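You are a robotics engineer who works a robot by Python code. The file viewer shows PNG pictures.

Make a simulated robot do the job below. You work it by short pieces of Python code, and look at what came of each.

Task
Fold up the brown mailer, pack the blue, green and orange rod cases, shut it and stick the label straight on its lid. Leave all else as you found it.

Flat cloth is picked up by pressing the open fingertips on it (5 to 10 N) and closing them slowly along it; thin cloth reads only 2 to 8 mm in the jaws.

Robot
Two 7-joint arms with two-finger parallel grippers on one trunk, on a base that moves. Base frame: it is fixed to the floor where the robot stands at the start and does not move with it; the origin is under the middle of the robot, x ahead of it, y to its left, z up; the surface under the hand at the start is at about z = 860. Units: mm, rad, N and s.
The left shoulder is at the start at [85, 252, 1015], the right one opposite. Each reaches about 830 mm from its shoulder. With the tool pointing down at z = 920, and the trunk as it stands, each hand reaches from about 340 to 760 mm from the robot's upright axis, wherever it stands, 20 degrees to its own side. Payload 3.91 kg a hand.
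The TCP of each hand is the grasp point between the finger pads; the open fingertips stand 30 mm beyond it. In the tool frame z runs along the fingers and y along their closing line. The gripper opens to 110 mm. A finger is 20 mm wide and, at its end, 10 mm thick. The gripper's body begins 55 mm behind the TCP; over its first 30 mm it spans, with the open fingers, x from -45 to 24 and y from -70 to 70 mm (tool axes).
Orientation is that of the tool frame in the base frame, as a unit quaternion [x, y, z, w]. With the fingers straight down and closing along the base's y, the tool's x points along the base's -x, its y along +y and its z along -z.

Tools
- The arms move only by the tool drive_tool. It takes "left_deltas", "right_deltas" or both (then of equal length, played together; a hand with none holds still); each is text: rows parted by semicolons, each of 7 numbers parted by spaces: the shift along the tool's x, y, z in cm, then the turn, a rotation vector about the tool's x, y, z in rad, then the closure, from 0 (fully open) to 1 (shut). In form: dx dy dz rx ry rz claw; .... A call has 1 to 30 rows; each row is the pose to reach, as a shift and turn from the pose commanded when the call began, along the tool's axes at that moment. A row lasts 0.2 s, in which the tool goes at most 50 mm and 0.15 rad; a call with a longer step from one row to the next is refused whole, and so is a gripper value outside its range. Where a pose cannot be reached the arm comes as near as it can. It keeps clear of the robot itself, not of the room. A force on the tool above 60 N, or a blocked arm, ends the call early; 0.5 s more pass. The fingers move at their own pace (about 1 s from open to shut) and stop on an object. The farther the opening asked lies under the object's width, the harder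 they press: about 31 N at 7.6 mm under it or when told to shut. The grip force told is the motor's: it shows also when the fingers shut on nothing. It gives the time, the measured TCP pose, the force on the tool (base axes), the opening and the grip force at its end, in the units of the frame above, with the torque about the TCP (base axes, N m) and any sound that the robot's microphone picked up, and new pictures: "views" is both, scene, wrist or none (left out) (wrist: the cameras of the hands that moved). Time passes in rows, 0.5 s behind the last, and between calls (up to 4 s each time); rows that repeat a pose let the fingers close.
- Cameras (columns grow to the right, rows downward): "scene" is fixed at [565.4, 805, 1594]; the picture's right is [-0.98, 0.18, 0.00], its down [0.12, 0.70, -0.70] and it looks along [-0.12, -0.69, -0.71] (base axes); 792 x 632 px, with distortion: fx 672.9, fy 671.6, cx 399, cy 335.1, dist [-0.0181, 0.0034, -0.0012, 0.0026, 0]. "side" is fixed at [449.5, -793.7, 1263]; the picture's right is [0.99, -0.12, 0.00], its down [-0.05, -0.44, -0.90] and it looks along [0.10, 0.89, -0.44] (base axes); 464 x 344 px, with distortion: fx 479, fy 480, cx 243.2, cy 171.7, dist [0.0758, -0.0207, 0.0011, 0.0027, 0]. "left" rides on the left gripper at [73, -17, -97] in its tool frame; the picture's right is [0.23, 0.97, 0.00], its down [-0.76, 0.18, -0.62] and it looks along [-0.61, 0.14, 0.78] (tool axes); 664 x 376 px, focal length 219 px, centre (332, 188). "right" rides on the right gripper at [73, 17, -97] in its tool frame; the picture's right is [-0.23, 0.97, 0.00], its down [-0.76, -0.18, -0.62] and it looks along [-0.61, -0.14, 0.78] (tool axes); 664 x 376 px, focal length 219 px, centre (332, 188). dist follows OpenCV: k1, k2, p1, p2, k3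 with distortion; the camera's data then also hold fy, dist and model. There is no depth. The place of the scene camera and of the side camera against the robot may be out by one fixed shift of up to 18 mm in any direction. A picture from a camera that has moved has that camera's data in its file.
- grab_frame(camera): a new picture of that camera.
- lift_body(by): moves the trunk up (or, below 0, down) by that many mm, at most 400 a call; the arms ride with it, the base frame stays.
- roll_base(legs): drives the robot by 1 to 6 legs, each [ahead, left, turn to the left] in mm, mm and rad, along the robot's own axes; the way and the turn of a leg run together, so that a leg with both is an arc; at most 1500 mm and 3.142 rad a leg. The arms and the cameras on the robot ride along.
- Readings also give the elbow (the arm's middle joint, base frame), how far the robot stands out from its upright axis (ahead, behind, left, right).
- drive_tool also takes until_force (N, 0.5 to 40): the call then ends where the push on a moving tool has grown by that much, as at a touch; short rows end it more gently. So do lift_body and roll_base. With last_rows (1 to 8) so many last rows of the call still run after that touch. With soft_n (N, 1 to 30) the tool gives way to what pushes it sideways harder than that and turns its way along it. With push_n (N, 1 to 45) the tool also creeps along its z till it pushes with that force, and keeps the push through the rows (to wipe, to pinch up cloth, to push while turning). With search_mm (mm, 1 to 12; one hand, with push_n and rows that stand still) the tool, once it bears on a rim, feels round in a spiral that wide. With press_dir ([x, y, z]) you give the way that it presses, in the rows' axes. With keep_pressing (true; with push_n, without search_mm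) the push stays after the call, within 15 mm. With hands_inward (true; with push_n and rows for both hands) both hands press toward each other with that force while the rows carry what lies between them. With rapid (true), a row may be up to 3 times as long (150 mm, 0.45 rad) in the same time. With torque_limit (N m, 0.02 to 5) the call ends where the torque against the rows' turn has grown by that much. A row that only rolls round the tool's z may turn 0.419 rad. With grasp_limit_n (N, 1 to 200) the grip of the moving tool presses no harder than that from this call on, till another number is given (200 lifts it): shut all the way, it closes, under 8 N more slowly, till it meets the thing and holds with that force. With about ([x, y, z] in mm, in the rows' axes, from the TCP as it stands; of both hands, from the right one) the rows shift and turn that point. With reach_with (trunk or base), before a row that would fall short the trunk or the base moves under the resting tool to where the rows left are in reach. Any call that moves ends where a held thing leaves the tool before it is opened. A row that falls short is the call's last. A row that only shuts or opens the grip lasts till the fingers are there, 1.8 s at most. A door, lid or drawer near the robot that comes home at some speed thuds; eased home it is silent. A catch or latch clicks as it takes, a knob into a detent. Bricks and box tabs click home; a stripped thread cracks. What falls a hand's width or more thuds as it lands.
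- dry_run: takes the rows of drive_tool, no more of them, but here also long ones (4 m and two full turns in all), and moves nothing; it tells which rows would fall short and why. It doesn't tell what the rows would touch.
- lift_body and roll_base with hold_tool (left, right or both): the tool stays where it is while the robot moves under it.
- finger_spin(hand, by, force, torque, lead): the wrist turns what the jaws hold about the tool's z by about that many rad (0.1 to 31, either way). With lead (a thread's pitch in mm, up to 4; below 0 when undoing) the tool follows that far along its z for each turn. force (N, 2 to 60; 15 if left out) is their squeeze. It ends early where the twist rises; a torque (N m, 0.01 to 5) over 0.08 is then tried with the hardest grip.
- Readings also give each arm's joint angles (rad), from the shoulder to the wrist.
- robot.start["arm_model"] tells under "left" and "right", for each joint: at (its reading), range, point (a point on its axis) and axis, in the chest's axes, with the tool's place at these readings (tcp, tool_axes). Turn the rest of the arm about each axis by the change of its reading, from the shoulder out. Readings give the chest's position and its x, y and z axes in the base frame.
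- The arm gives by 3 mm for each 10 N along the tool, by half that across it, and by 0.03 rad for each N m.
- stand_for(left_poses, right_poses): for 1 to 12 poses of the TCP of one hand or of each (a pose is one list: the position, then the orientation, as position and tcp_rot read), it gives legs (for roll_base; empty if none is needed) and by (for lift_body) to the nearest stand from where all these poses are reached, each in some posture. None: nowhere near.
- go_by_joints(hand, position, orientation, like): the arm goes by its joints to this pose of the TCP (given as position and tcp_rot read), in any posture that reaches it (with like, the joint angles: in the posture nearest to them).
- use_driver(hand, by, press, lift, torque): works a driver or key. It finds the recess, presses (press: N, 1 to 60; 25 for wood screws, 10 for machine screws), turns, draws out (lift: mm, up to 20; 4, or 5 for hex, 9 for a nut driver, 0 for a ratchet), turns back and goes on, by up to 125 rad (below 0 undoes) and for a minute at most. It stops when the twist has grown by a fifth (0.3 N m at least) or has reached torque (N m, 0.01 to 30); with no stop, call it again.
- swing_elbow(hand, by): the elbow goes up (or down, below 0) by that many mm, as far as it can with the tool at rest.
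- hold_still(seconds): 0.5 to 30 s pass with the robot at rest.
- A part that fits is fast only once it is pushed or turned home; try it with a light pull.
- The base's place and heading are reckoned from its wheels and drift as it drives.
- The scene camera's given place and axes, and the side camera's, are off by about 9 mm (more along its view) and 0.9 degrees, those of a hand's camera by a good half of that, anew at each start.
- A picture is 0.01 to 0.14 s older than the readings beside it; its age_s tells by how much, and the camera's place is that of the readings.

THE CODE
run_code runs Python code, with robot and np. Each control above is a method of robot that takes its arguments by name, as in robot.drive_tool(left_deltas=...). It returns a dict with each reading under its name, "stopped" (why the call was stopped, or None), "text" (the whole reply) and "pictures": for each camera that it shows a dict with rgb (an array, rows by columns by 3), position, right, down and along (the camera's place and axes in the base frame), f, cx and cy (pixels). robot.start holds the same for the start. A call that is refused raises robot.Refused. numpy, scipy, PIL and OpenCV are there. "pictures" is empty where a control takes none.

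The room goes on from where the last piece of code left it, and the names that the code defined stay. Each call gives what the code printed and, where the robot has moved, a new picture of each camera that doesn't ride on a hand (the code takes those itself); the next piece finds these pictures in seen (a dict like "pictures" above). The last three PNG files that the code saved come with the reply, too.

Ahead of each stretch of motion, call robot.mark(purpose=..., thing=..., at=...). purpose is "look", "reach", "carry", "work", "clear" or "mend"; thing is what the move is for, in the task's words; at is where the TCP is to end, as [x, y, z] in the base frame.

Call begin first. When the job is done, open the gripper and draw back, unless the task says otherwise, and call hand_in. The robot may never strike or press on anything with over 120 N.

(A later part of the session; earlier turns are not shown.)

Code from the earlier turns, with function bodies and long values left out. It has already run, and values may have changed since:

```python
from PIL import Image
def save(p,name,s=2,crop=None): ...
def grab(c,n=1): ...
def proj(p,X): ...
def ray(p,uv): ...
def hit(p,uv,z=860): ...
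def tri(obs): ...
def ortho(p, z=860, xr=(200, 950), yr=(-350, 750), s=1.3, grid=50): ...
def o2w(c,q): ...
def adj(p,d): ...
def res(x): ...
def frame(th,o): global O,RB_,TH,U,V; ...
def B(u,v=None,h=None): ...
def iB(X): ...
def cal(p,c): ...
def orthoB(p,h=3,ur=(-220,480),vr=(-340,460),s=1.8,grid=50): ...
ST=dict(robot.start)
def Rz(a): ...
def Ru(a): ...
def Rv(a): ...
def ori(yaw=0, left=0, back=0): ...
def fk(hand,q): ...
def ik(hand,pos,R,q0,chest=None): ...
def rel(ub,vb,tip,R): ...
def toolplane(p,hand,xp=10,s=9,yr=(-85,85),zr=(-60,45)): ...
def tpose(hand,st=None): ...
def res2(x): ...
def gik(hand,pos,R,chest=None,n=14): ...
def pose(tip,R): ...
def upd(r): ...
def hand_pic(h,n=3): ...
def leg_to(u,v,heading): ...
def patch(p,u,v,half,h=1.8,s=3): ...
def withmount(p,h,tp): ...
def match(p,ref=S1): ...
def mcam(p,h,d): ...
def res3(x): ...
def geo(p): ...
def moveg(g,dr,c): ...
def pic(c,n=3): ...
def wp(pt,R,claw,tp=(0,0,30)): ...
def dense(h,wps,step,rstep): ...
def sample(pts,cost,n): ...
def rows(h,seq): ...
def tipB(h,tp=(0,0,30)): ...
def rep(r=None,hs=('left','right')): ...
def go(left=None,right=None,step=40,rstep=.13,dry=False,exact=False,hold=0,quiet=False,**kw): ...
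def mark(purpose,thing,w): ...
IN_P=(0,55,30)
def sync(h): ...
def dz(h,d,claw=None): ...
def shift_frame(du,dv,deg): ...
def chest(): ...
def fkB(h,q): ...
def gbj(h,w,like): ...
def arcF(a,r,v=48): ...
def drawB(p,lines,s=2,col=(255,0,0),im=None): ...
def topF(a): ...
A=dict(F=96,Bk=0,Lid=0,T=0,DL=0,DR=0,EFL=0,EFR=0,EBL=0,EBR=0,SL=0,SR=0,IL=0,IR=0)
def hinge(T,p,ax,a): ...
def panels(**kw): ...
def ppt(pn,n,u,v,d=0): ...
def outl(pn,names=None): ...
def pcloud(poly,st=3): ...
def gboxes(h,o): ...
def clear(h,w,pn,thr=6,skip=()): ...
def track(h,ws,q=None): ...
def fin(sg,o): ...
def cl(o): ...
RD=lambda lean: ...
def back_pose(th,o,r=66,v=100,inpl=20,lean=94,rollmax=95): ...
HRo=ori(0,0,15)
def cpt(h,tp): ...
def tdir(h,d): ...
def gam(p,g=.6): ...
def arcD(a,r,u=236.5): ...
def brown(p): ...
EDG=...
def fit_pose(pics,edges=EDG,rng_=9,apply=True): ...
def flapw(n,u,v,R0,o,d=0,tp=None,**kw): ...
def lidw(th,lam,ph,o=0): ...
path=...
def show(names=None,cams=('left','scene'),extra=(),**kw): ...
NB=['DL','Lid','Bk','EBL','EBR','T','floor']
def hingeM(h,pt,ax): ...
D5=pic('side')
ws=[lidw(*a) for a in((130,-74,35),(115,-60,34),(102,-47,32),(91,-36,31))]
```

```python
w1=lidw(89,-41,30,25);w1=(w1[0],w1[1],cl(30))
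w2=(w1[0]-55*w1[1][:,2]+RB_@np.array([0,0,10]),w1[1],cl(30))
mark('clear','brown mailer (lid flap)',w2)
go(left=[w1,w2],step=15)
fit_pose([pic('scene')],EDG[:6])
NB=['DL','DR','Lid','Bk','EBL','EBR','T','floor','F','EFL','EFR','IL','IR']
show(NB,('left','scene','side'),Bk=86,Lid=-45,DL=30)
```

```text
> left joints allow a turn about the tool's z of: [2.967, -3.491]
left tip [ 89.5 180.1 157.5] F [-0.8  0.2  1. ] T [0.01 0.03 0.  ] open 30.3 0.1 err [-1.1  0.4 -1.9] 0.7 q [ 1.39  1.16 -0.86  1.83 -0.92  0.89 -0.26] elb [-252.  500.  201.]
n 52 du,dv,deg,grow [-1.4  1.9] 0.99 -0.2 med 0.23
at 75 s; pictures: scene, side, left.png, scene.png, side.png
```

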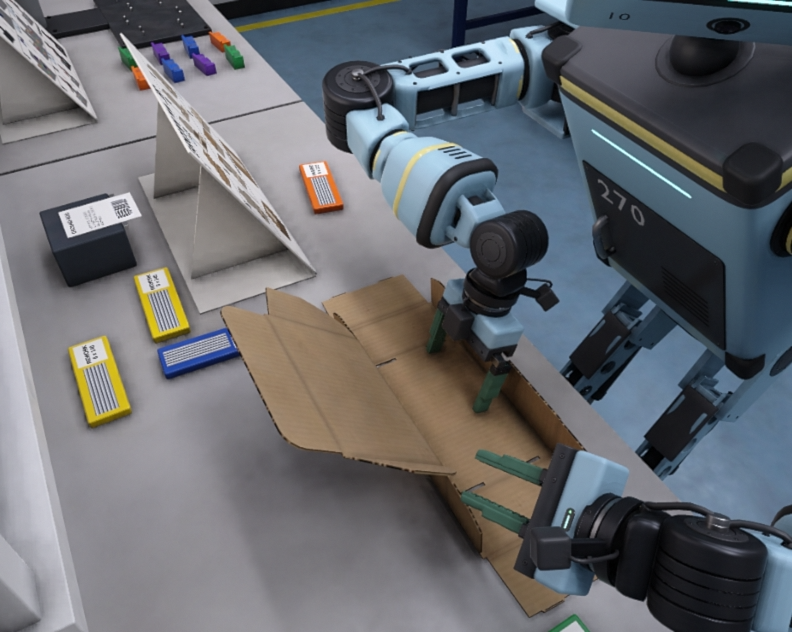

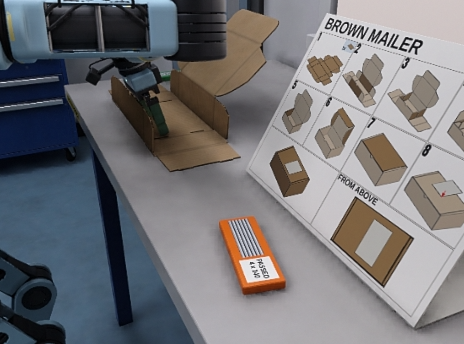

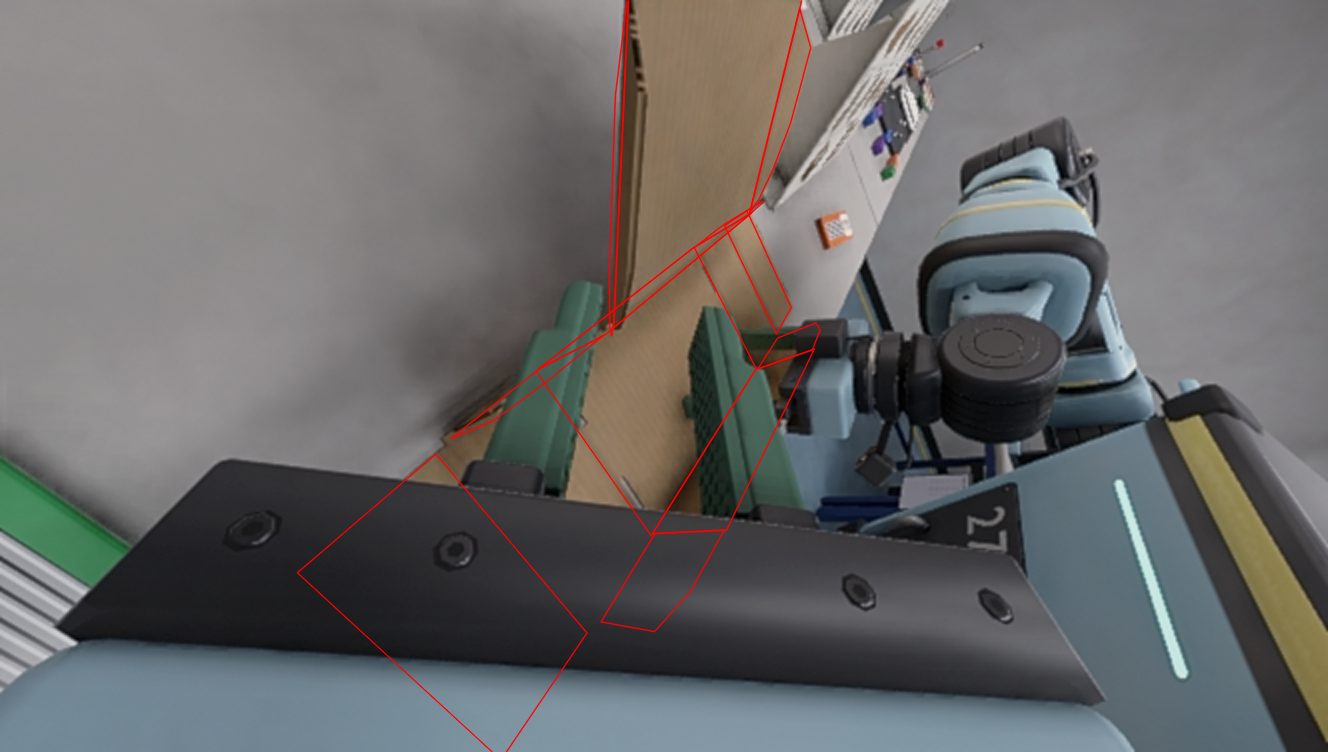

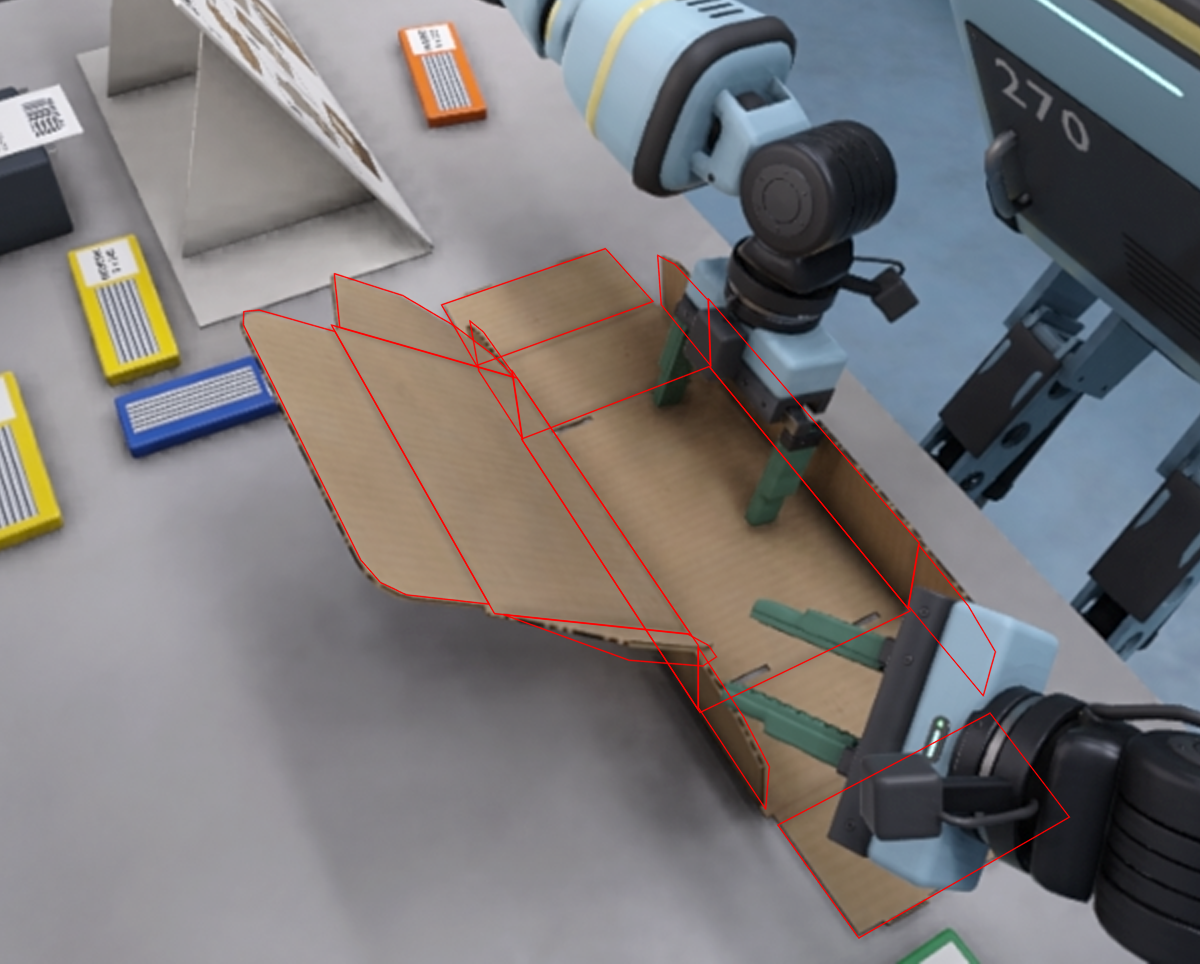

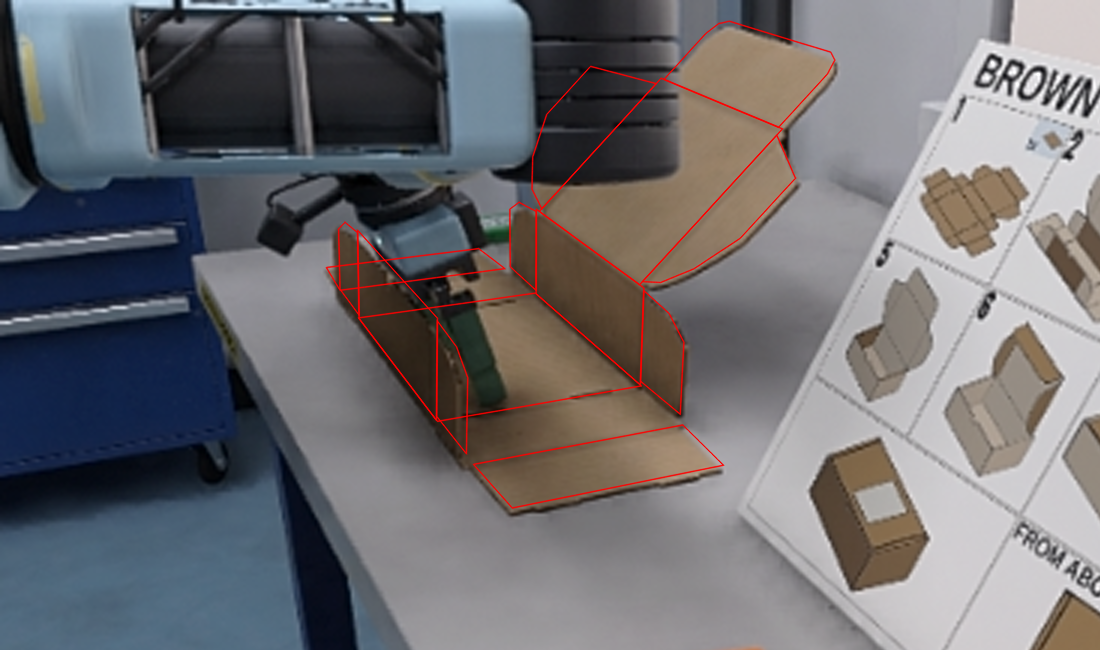

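```python
A.update(Bk=86,Lid=-45,DL=40,F=93)
def ear_w(n,a,R,r=52,h=22,gap=0):
    su=1 if n[1]=='B' else -1;sv=1 if n[2]=='L' else -1;t=np.radians(a)
    hg=np.array([su*76.,sv*118.,h]);d=np.array([-su*np.sin(t),sv*np.cos(t),0]);nr=np.array([su*np.cos(t),sv*np.sin(t),0])
    sup=9.5*abs(nr@R[:,0])+8.5*abs(nr@R[:,1])
    return wp(hg+r*d+nr*(1.3+sup+gap),R,1)
RE=ori(90,40)
angs=(20,40,60,80,100,118,133,145)
eB=[wp((105,205,85),ori(90,50),1),ear_w('EBL',0,RE,58,26,10)]+[ear_w('EBL',a,RE) for a in angs]+[ear_w('EBL',a,RE) for a in(120,95,75)]
stB=[0,0]+list(angs)+[120,95,94]
eF=[wp((-10,205,50),RE,1),wp((-70,222,40),RE,1),wp((-98,205,28),RE,1),ear_w('EFL',0,RE,58,24,8)]+[ear_w('EFL',a,RE) for a in angs]+[ear_w('EFL',a,RE) for a in(120,95,75)]
stF=[0,0,0,0]+list(angs)+[120,95,94]
for w,a,t in zip(eB,stB,track('left',eB+eF)):print(a,iB(w[0]+30*w[1][:,2]).round(),t,clear('left',w,panels(EBL=a)))
for w,a,t in zip(eF,stF,track('left',eF)):print(a,iB(w[0]+30*w[1][:,2]).round(),t,clear('left',w,panels(EBL=94,EFL=a)))
go(left=eB+eF,step=25,dry=True)
```

```text
0 [105. 205.  85.] (array([ 1.46,  0.94, -0.86,  1.5 , -1.12,  1.4 , -1.16]), np.float64(0.0), array([-186.,  464.,  178.])) []
0 [ 96. 176.  26.] (array([ 1.43,  0.9 , -0.95,  1.6 , -1.33,  1.34, -1.05]), np.float64(0.0), array([-180.,  454.,  165.])) [('r+', 'EBL', 1)]
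20 [ 69. 171.  22.] (array([ 1.37,  0.95, -0.92,  1.72, -1.35,  1.3 , -1.  ]), np.float64(0.0), array([-197.,  465.,  161.])) [('f+', 'EBL', -1), ('r+', 'EBL', -1)]
40 [ 52. 166.  22.] (array([ 1.33,  0.98, -0.9 ,  1.79, -1.36,  1.28, -0.96]), np.float64(0.0), array([-208.,  471.,  160.])) [('f+', 'EBL', 0), ('r+', 'EBL', 5)]
60 [ 37. 154.  22.] (array([ 1.3 ,  0.99, -0.89,  1.87, -1.38,  1.26, -0.91]), np.float64(0.0), array([-213.,  474.,  157.])) [('f+', 'EBL', 0), ('f-', 'EBL', 5)]
80 [ 27. 137.  22.] (array([ 1.3 ,  0.98, -0.9 ,  1.92, -1.42,  1.24, -0.85]), np.float64(0.0), array([-212.,  471.,  154.])) [('f+', 'EBL', 1), ('f-', 'EBL', 2)]
100 [ 23. 119.  22.] (array([ 1.31,  0.95, -0.92,  1.95, -1.45,  1.22, -0.79]), np.float64(0.0), array([-204.,  465.,  150.])) [('f+', 'EBL', 3), ('f-', 'EBL', 1)]
118 [ 25. 104.  22.] (array([ 1.33,  0.92, -0.95,  1.95, -1.48,  1.22, -0.76]), np.float64(0.0), array([-196.,  458.,  148.])) [('f+', 'EBL', 6), ('f-', 'EBL', 1), ('body', 'DL', 5)]
133 [29. 92. 22.] (array([ 1.36,  0.88, -0.97,  1.93, -1.49,  1.21, -0.73]), np.float64(0.0), array([-186.,  450.,  147.])) [('f-', 'EBL', 2), ('body', 'DL', -5)]
145 [36. 83. 22.] (array([ 1.38,  0.85, -1.  ,  1.91, -1.5 ,  1.21, -0.72]), np.float64(0.0), array([-177.,  443.,  147.])) [('f-', 'EBL', 2), ('body', 'DL', -12)]
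120 [ 25. 102.  22.] (array([ 1.35,  0.92, -0.97,  1.95, -1.47,  1.21, -0.75]), np.float64(0.0), array([-194.,  458.,  151.])) [('f-', 'EBL', 1), ('body', 'DL', 3)]
95 [ 23. 123.  22.] (array([ 1.32,  0.96, -0.93,  1.94, -1.44,  1.22, -0.8 ]), np.float64(0.0), array([-206.,  467.,  153.])) [('f+', 'EBL', 2), ('f-', 'EBL', 1)]
94 [ 28. 142.  22.] (array([ 1.3 ,  0.98, -0.9 ,  1.91, -1.41,  1.24, -0.86]), np.float64(0.0), array([-213.,  473.,  155.])) []
0 [-10. 205.  50.] (array([ 1.21,  1.21, -0.78,  2.01, -1.25,  1.25, -0.97]), np.float64(0.0), array([-269.,  513.,  193.])) []
0 [-70. 222.  40.] (array([ 0.91,  1.42, -0.6 ,  2.18, -1.18,  1.11, -1.04]), np.float64(0.0), array([-326.,  534.,  229.])) []
0 [-98. 205.  28.] (array([ 0.75,  1.46, -0.53,  2.29, -1.23,  1.02, -1.  ]), np.float64(0.0), array([-338.,  537.,  237.])) []
0 [-94. 176.  24.] (array([ 0.82,  1.33, -0.57,  2.31, -1.36,  1.08, -0.86]), np.float64(0.0), array([-320.,  527.,  199.])) [('r-', 'EFL', 5)]
20 [-69. 171.  22.] (array([ 0.92,  1.24, -0.63,  2.24, -1.39,  1.14, -0.85]), np.float64(0.0), array([-300.,  517.,  178.])) [('f-', 'EFL', 1), ('r-', 'EFL', 4)]
40 [-52. 166.  22.] (array([ 1.  ,  1.19, -0.67,  2.19, -1.4 ,  1.18, -0.84]), np.float64(0.0), array([-284.,  510.,  168.])) [('f-', 'EFL', 1)]
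60 [-37. 154.  22.] (array([ 1.07,  1.13, -0.73,  2.14, -1.42,  1.2 , -0.81]), np.float64(0.0), array([-266.,  500.,  159.])) [('f-', 'EFL', 2)]
80 [-27. 137.  22.] (array([ 1.14,  1.07, -0.79,  2.12, -1.46,  1.21, -0.77]), np.float64(0.0), array([-248.,  490.,  152.])) [('f+', 'EFL', 3), ('f-', 'EFL', 2)]
100 [-23. 119.  22.] (array([ 1.19,  1.02, -0.84,  2.12, -1.49,  1.2 , -0.72]), np.float64(0.0), array([-234.,  481.,  148.])) [('f+', 'EFL', 1), ('f-', 'EFL', 3)]
118 [-25. 104.  22.] (array([ 1.21,  1.  , -0.87,  2.13, -1.52,  1.19, -0.67]), np.float64(0.0), array([-226.,  475.,  145.])) [('f+', 'EFL', 0), ('f-', 'EFL', 4)]
133 [-29.  92.  22.] (array([ 1.23,  0.98, -0.9 ,  2.15, -1.55,  1.18, -0.63]), np.float64(0.0), array([-220.,  471.,  142.])) [('f+', 'EFL', 0), ('f-', 'EFL', 6)]
145 [-36.  83.  22.] (array([ 1.23,  0.96, -0.91,  2.18, -1.58,  1.17, -0.59]), np.float64(0.0), array([-218.,  468.,  141.])) [('f+', 'EFL', -1), ('r+', 'EFL', 4)]
120 [-25. 102.  22.] (array([ 1.23,  1.  , -0.89,  2.14, -1.52,  1.18, -0.66]), np.float64(0.0), array([-224.,  475.,  146.])) [('f+', 'EFL', 1), ('f-', 'EFL', 5)]
95 [-23. 123.  22.] (array([ 1.2 ,  1.04, -0.85,  2.12, -1.48,  1.19, -0.73]), np.float64(0.0), array([-236.,  484.,  152.])) [('f+', 'EFL', 1), ('f-', 'EFL', 2)]
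94 [-28. 142.  22.] (array([ 1.15,  1.1 , -0.81,  2.12, -1.44,  1.19, -0.78]), np.float64(0.0), array([-252.,  494.,  159.])) []
35 rows every row is in reach
at 75 s; pictures: scene, side
```

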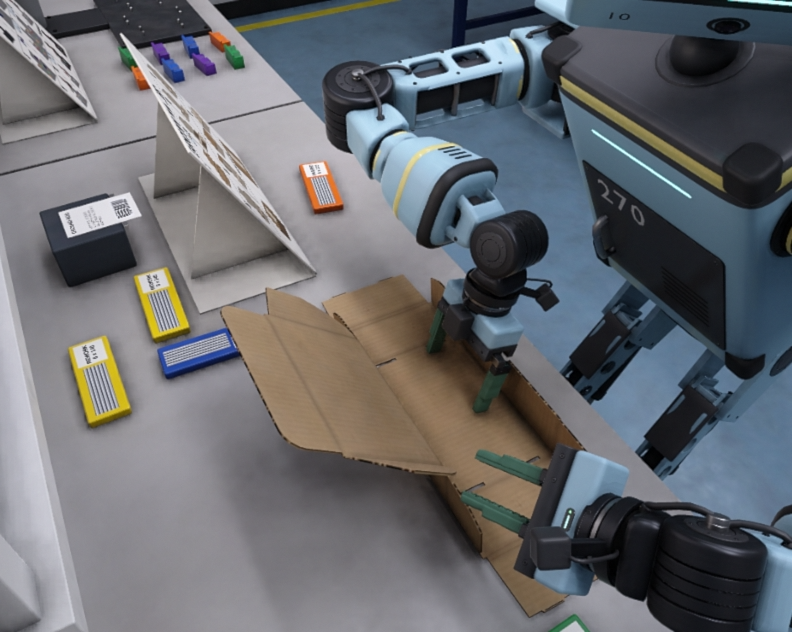

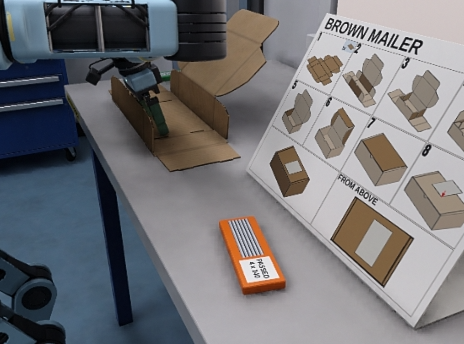

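```python
def REa(a,s=1):return Rz(s*np.interp(a,[60,125],[0,25]))@RE
eB=[wp((95,208,135),ori(90,55),1),wp((105,207,75),ori(90,47),1),ear_w('EBL',0,RE,58,26,10)]+[ear_w('EBL',a,REa(a)) for a in angs]
print([clear('left',w,panels(EBL=a)) for w,a in zip(eB,[0,0,0]+list(angs))])
mark('reach','brown mailer (back left ear)',eB[2]);go(left=eB[:3],step=28,quiet=True)
mark('work','brown mailer (back left ear in)',eB[-1]);go(left=eB[3:],step=16,hold=1)
print(hingeM('left',(76,118,0),(0,0,1)))
show(['EBL','Bk','floor'],('left',),EBL=142)
```

```text
[[], [], [('r+', 'EBL', 1)], [('f+', 'EBL', -1), ('r+', 'EBL', -1)], [('f+', 'EBL', 0), ('r+', 'EBL', 5)], [('f+', 'EBL', 0), ('f-', 'EBL', 5)], [('f+', 'EBL', 1), ('f-', 'EBL', 3)], [('f+', 'EBL', 1), ('f-', 'EBL', 2)], [('f+', 'EBL', 3), ('f-', 'EBL', 2)], [('f+', 'EBL', 5), ('f-', 'EBL', 2)], [('f-', 'EBL', 2)]]
  > left joints allow a turn about the tool's z of: [2.967, -3.665]
left tip [35.9 82.6 23.3] F [-0.4  2.5  0.8] T [ 0.06 -0.    0.02] open 0.0 22.7 err [-0.6  0.5  1.1] 0.4 q [ 1.35  0.95 -1.04  2.14 -1.85  1.02 -0.1 ] elb [-198.  463.  155.]
-0.107
at 80 s; pictures: scene, side, left.png
```

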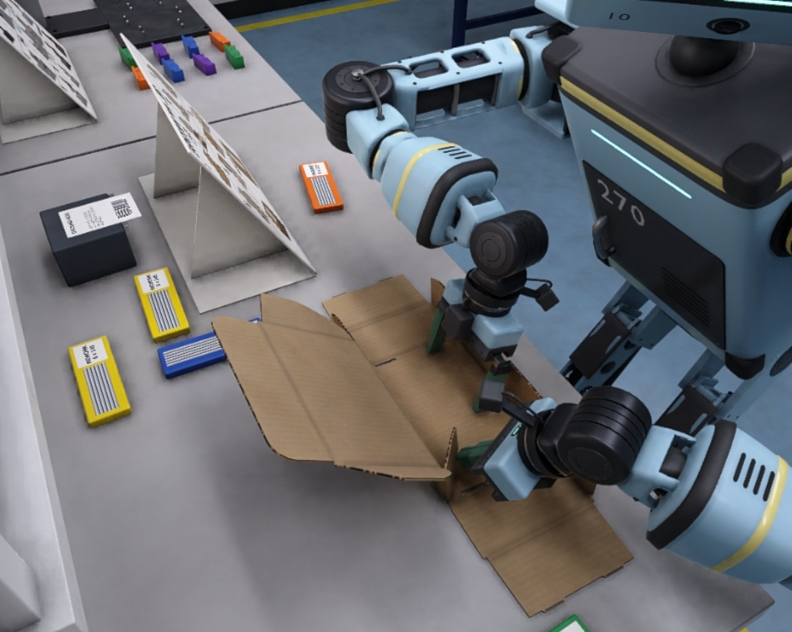

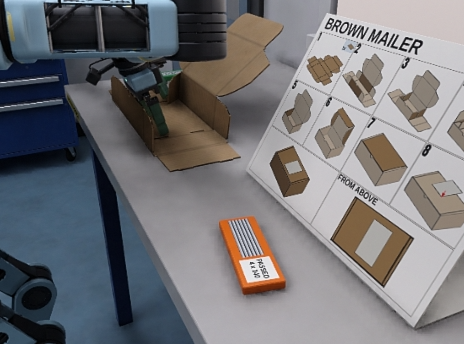

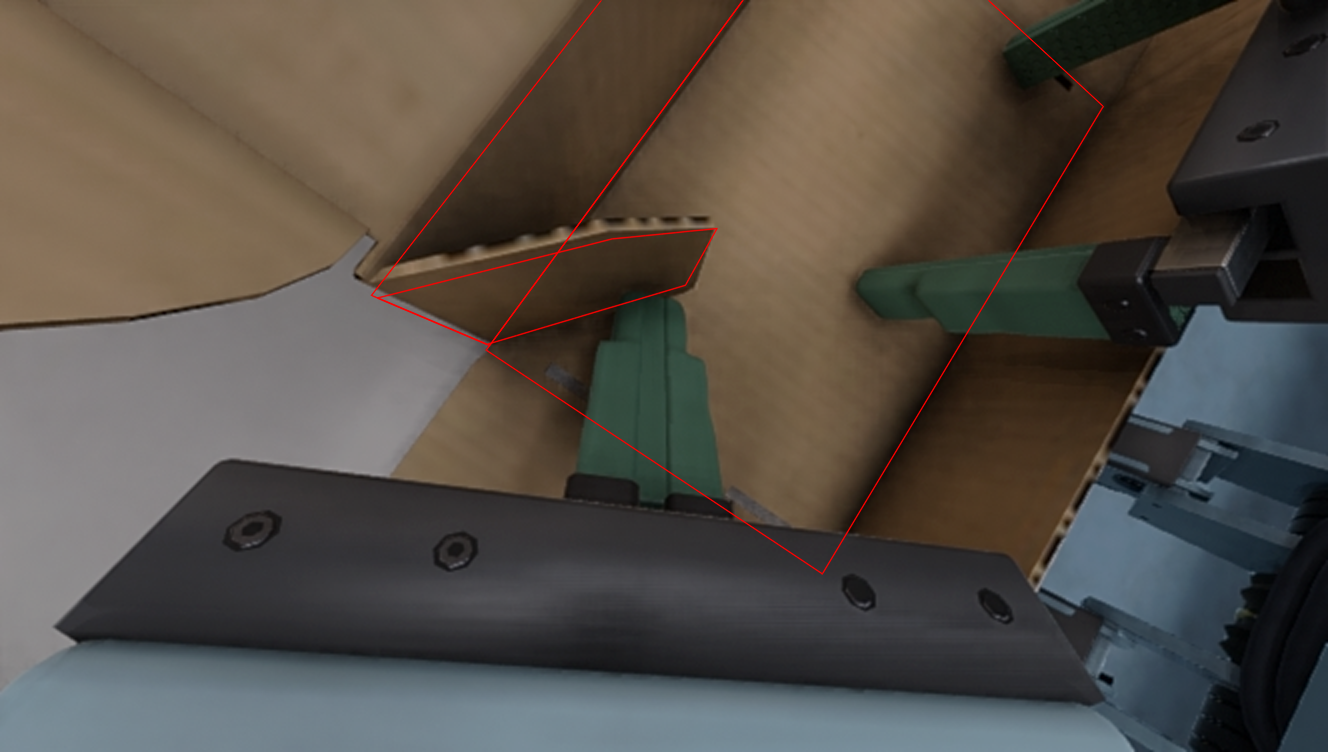

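```python
ws=[ear_w('EBL',a,REa(a)) for a in(120,95)]+[wp((12,150,28),REa(80),1)]
mark('clear','brown mailer (back left ear)',ws[-1]);go(left=ws,step=20,quiet=True)
show(['EBL','Bk','floor'],('left',),EBL=94)
Image.open('left.png').save('a.png')
ws=[wp((-30,205,35),RE,1),wp((-72,220,32),RE,1),wp((-98,203,28),RE,1),ear_w('EFL',0,RE,58,24,8)]
mark('reach','brown mailer (front left ear)',ws[-1]);go(left=ws,step=28,quiet=True)
ws=[ear_w('EFL',a,RE) for a in angs]
mark('work','brown mailer (front left ear in)',ws[-1]);go(left=ws,step=16,hold=1)
print(hingeM('left',(-76,118,0),(0,0,1)))
show(['EBL','Bk','floor','F','EFL'],('left',),EBL=94,EFL=142)
```

```text
> left joints allow a turn about the tool's z of: [2.269, -3.491]
left tip [-34.1  88.6  23.9] F [ 2.8 11.6  1.3] T [ 0.15 -0.03 -0.02] open 0.0 22.8 err [1.7 6.2 1.8] 0.4 q [ 1.32  1.02 -1.03  2.17 -1.53  1.1  -0.61] elb [-215.  477.  161.]
0.493
at 85 s; pictures: scene, side, a.png, left.png
```

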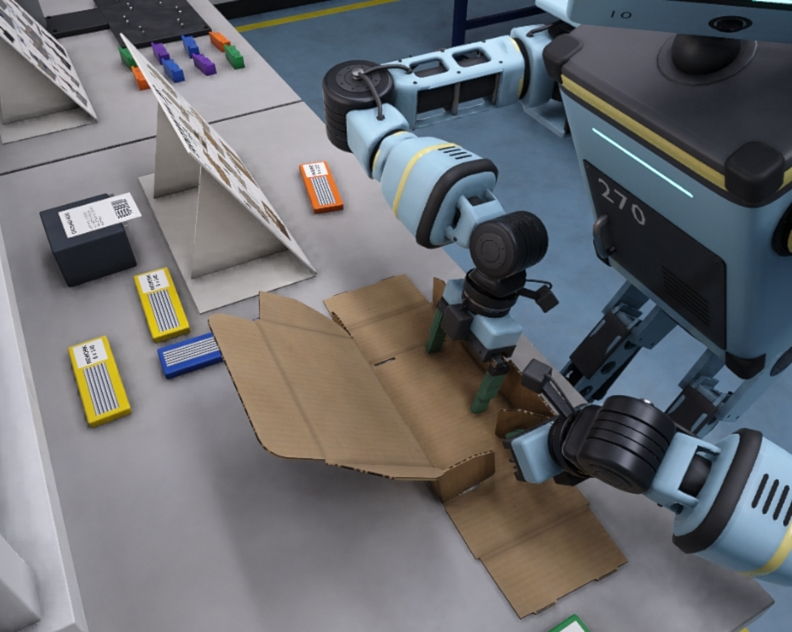

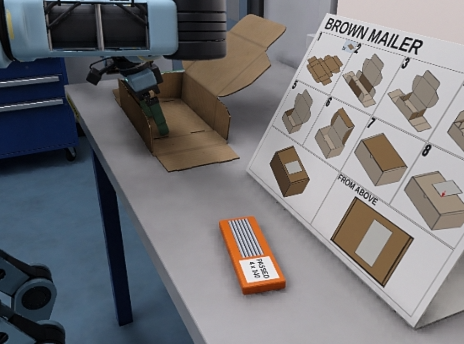

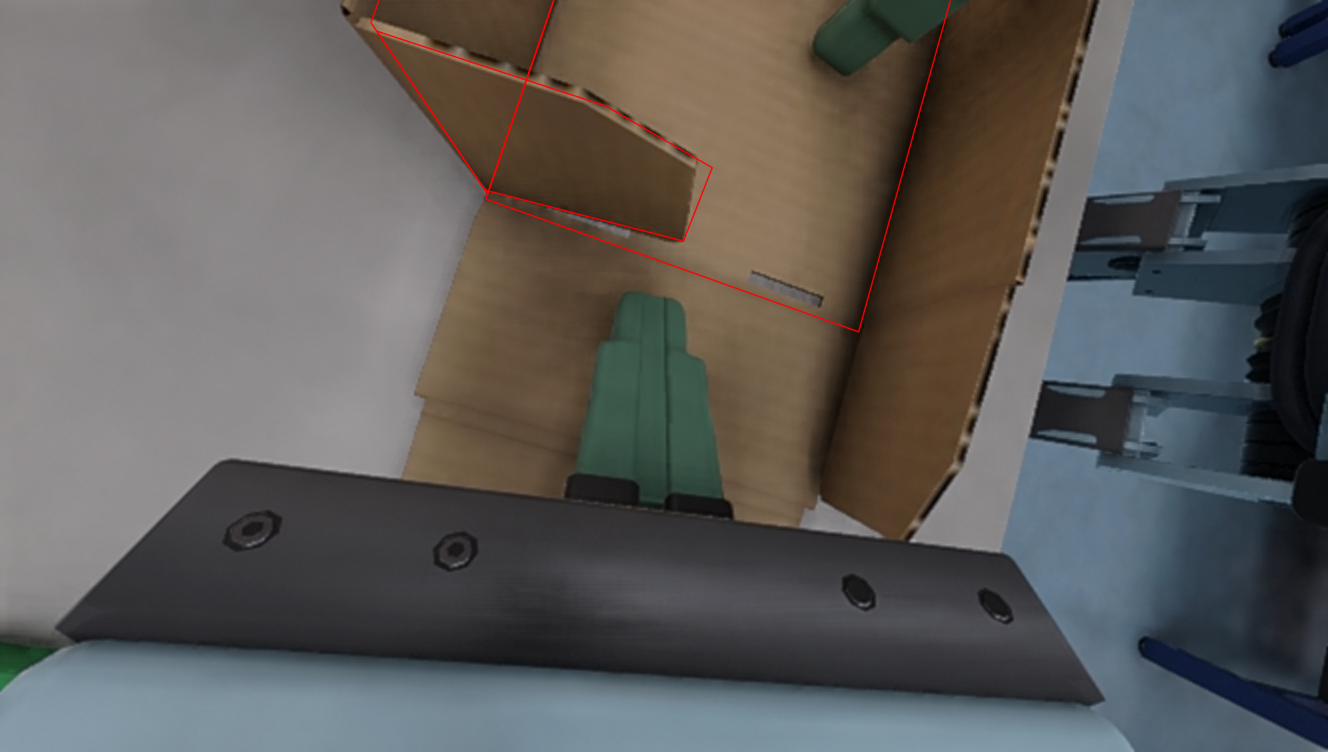

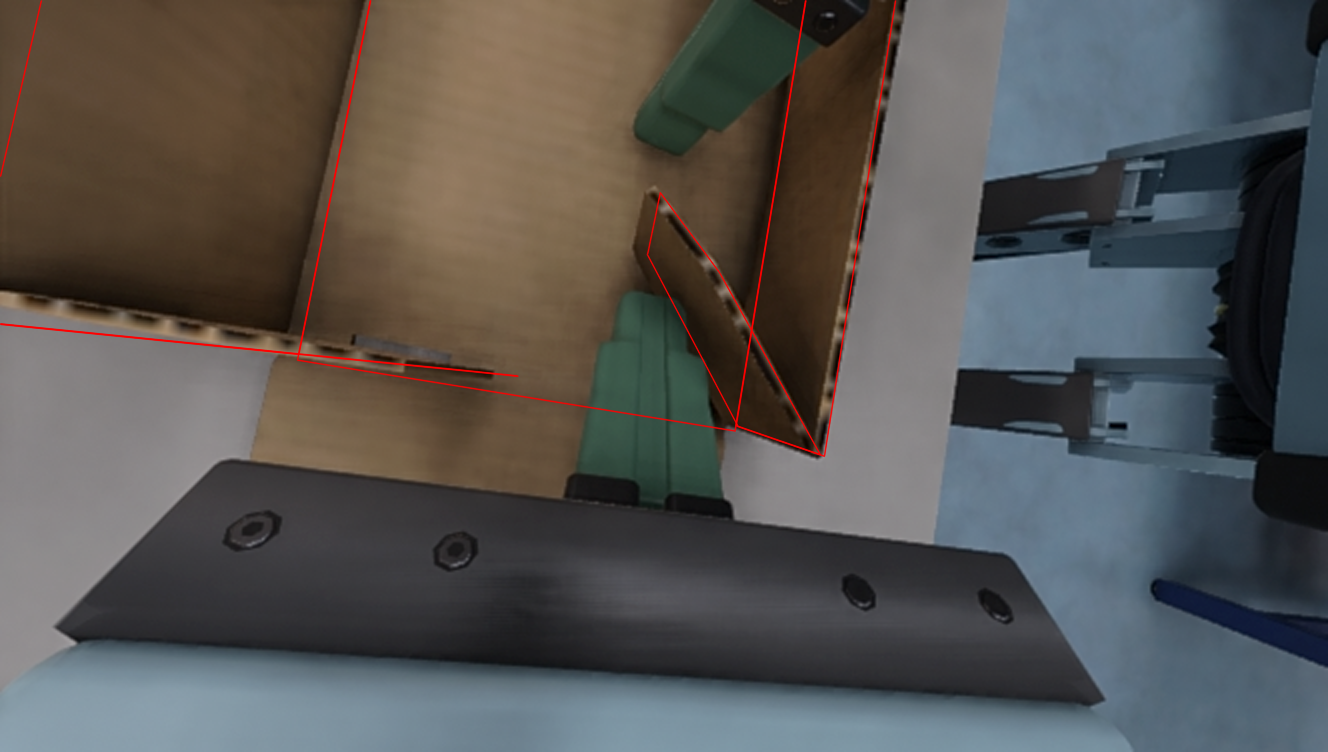

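```python
ws=[ear_w('EFL',a,RE) for a in(120,95)]+[wp((-15,155,30),RE,1),wp((-5,200,60),ori(60,25),.6),wp((0,222,60),ori(20,8),.1)]
mark('clear','brown mailer (front left ear)',ws[-1]);go(left=ws,step=25,rstep=.14)
fit_pose([pic('scene'),pic('left')],EDG[:6],12)
A.update(EBL=94,EFL=93,Bk=82)
show(NB,('left','scene','side'))
```

```text
> left joints allow a turn about the tool's z of: [1.047, -4.712]
left tip [ -0.6 223.7  58.9] F [ 0.3  0.1 -0.7] T [-0.    0.02 -0.01] open 98.5 0.1 err [-0.6  1.9 -1.1] 0.4 q [ 1.58  1.04 -1.03  2.08 -1.61  1.68 -1.83] elb [-198.  483.  209.]
n 106 du,dv,deg,grow [ 3.  -0.2] -1.2 0.3 med 0.49
at 88 s; pictures: scene, side, left.png, scene.png, side.png
```

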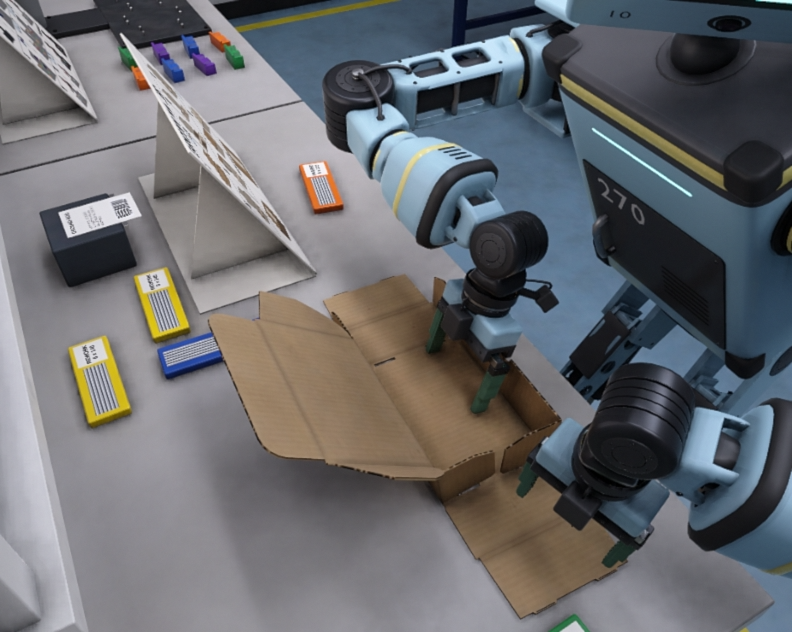

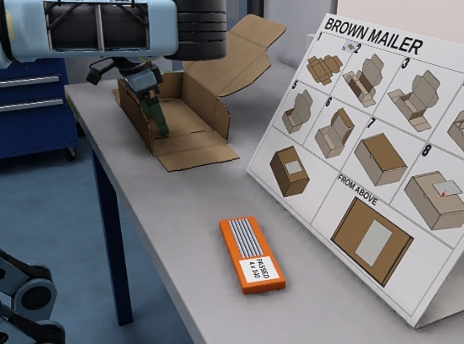

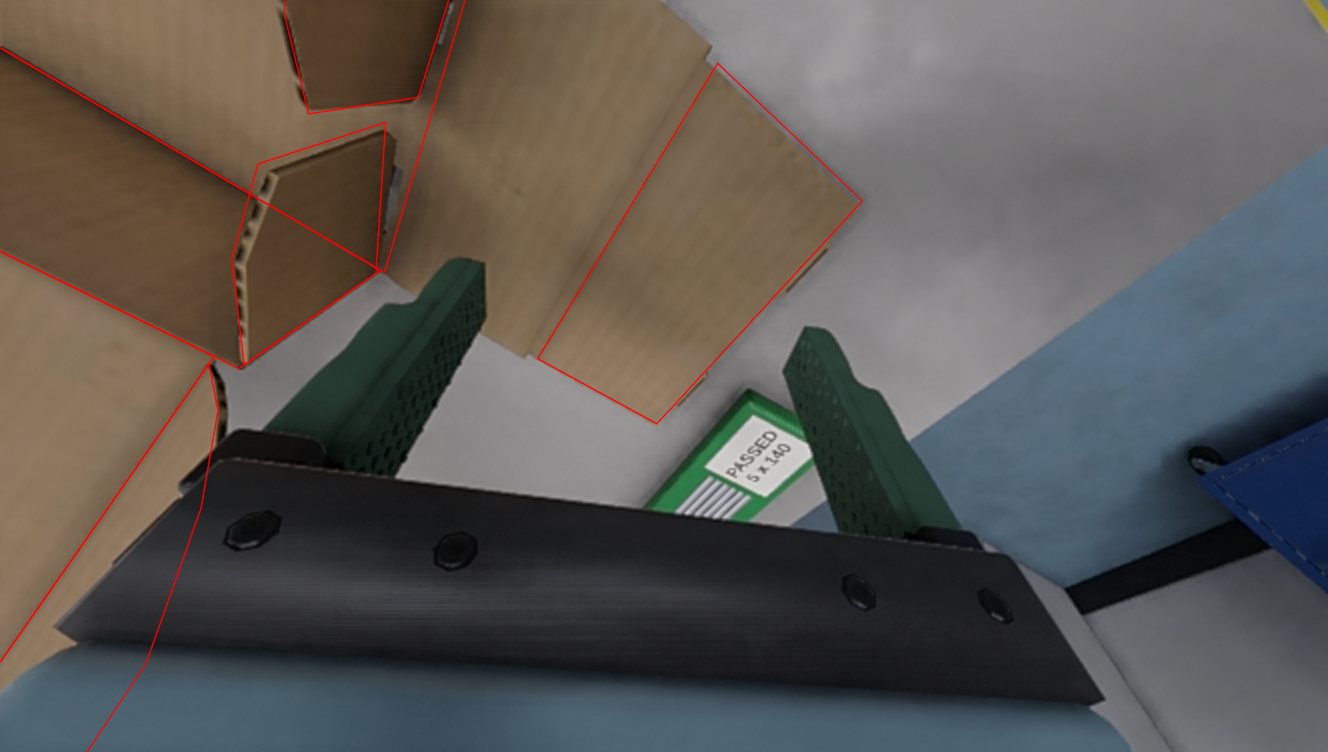

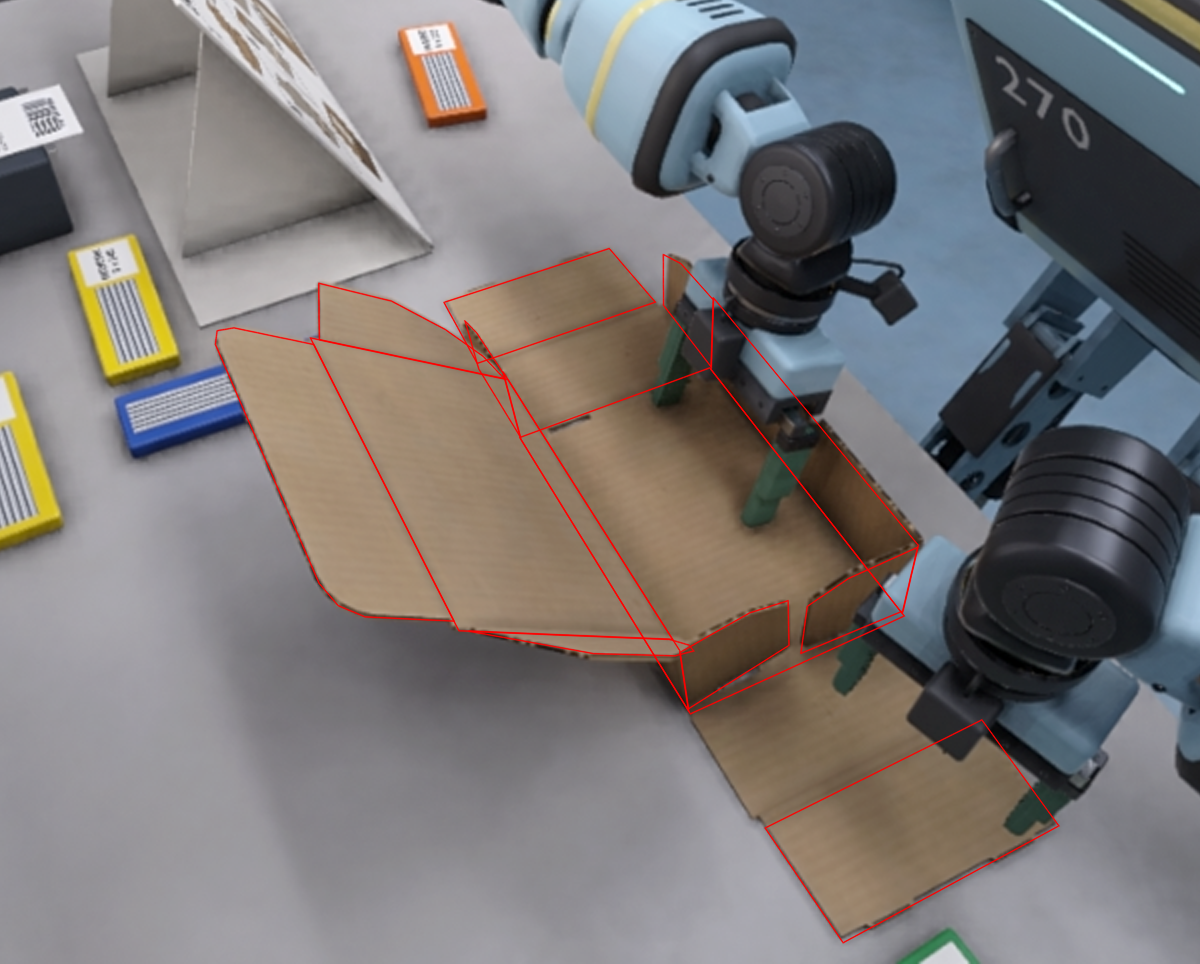

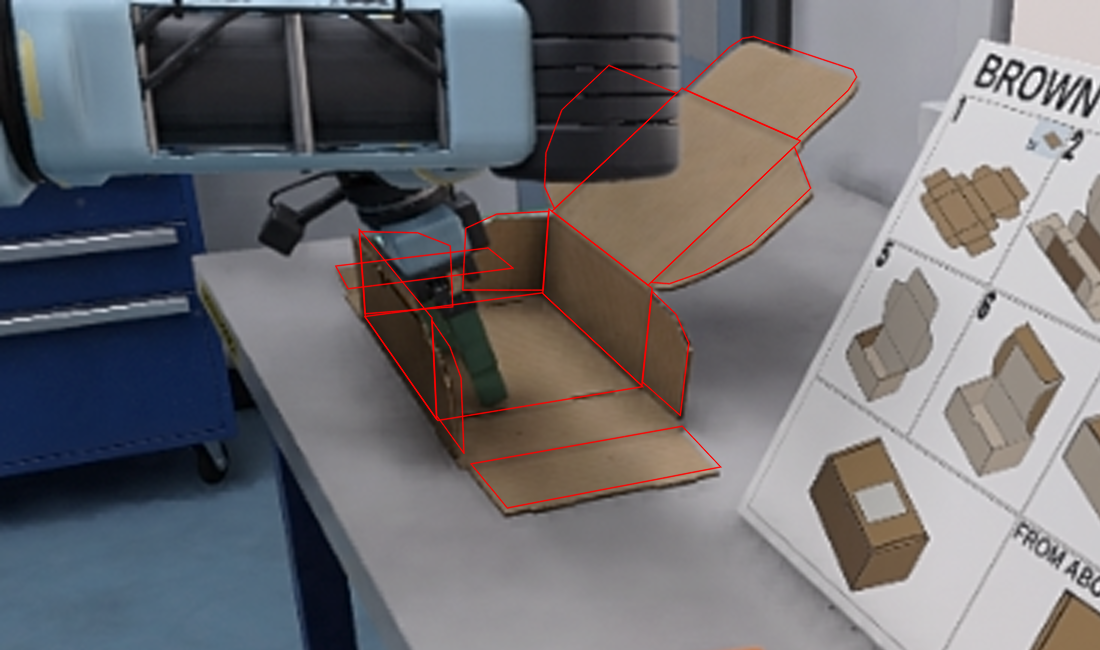

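```python
RH=ori(0,-25);RS=ori(0,2.5)
wR=[wp((-22,-44,35),HRo,0),wp((-8,-55,40),ori(0,-8,6),.6),wp((0,-72,25),RH,1),wp((0,-72,-4),RH,1)]
wL=[wp((0,279,25),RS,0,IN_P),wp((0,278,5),RS,0,IN_P)]
mark('reach','brown mailer (left side flap)',wL[-1])
go(wL,wR[:3],step=16,rstep=.09,quiet=True)
mark('work','brown mailer (hold the floor down)',wR[-1])
go(right=[wR[-1]],step=6,hold=1);rep(None,('left',));print(tipB('left',IN_P))
L4=pic('left');Image.fromarray(orthoB(L4,2.5,(-90,90),(150,330),4.5,10)).save('a.png')
```

```text
> right joints allow a turn about the tool's z of: [5.061, -1.222]
right tip [ -0.3 -72.2   4.5] F [-2.6 -2.8 17.3] T [-0.    0.06  0.  ] open 0.0 21.5 err [-0.5 -0.5  8.4] 0.7 q [ 1.79  0.62 -1.53  2.   -1.72  1.12 -1.75] elb [ -77. -464.  211.]
left tip [ -2.  221.2   7.4] F [-0.2 -0.4 -0.5] T [-0.02  0.01  0.02] open 108.6 0.0 err [-1.9 -1.3 -0.1] 1.0 q [ 1.52  0.99 -1.12  2.05 -1.77  1.66 -2.18] elb [-202.  467.  188.]
[ -2.087 276.146   4.028]
at 93 s; pictures: scene, side, a.png
```

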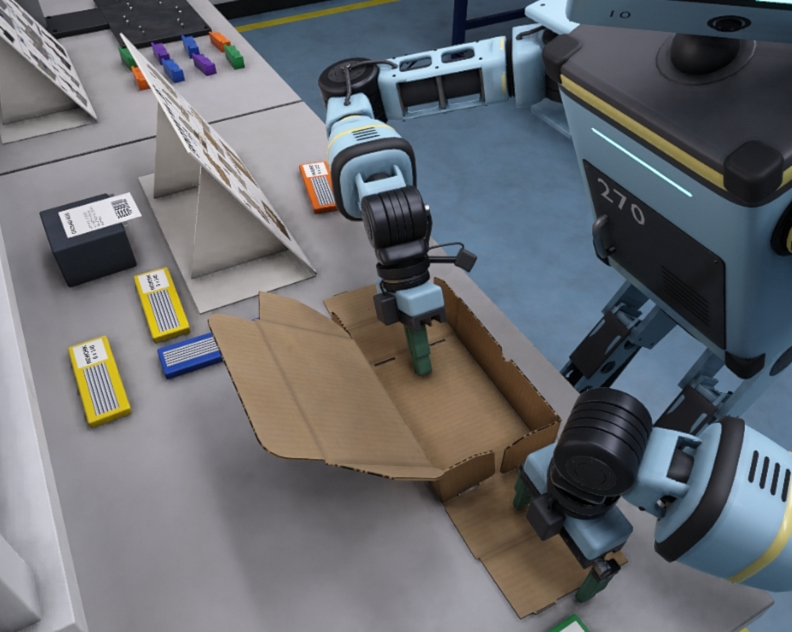

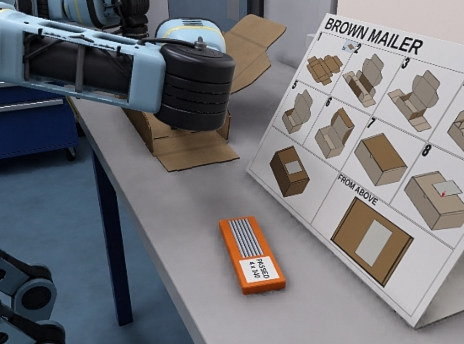

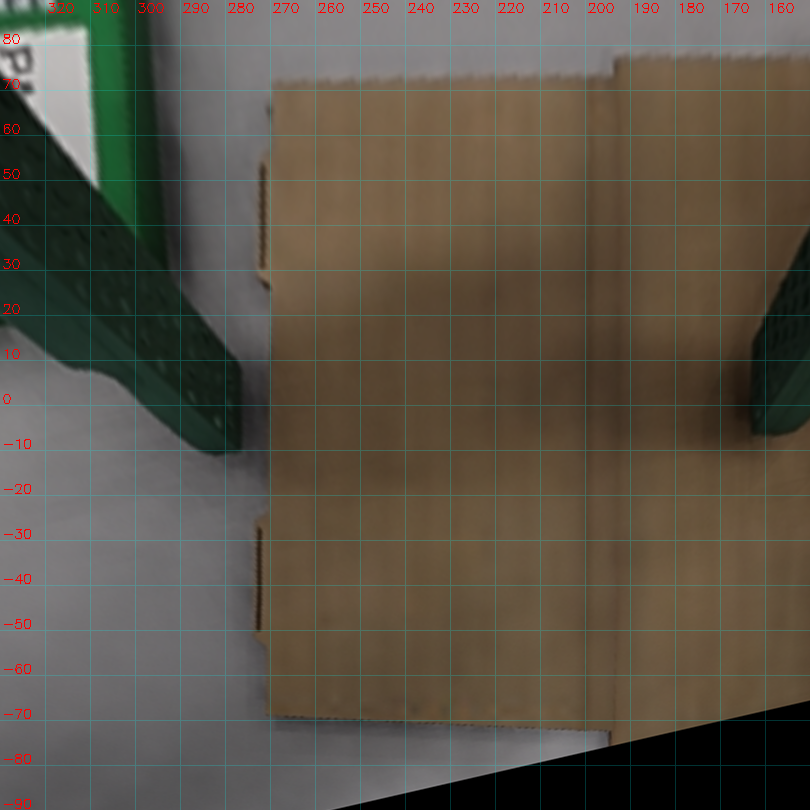

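```python
ws=[wp(p,RS,0,IN_P) for p in((1,276.5,1.5),(1,274,-1.3),(1,269.5,-1.3),(1,265,-1.3))]
mark('work','brown mailer (left side flap edge)',ws[-1])
wr=dz('right',(0,0,-4))
go(left=ws,right=[wr]*4,exact=True,hold=2)
print(tipB('left',IN_P))
L4=pic('left');save(gam(L4),'l.png',6,(340,110,500,240))
```

```text
> left joints allow a turn about the tool's z of: [0.873, -5.236]
  > right joints allow a turn about the tool's z of: [4.887, -1.222]
left tip [ -0.3 214.8   2.3] F [-1.4 11.6  6.1] T [0.75 0.05 0.11] open 109.9 4.4 err [-1.4  4.3  1.2] 1.1 q [ 1.56  0.96 -1.16  2.04 -1.79  1.68 -2.14] elb [-189.  460.  192.]
right tip [  0.8 -71.7   4.2] F [-1.7 -4.3 23. ] T [-0.05  0.08  0.  ] open 0.0 21.8 err [ 0.5  0.1 12.1] 0.8 q [ 1.8   0.62 -1.52  2.   -1.72  1.13 -1.75] elb [ -80. -465.  210.]
[ -0.73  269.792   0.846]
at 94 s; pictures: scene, side, l.png
```

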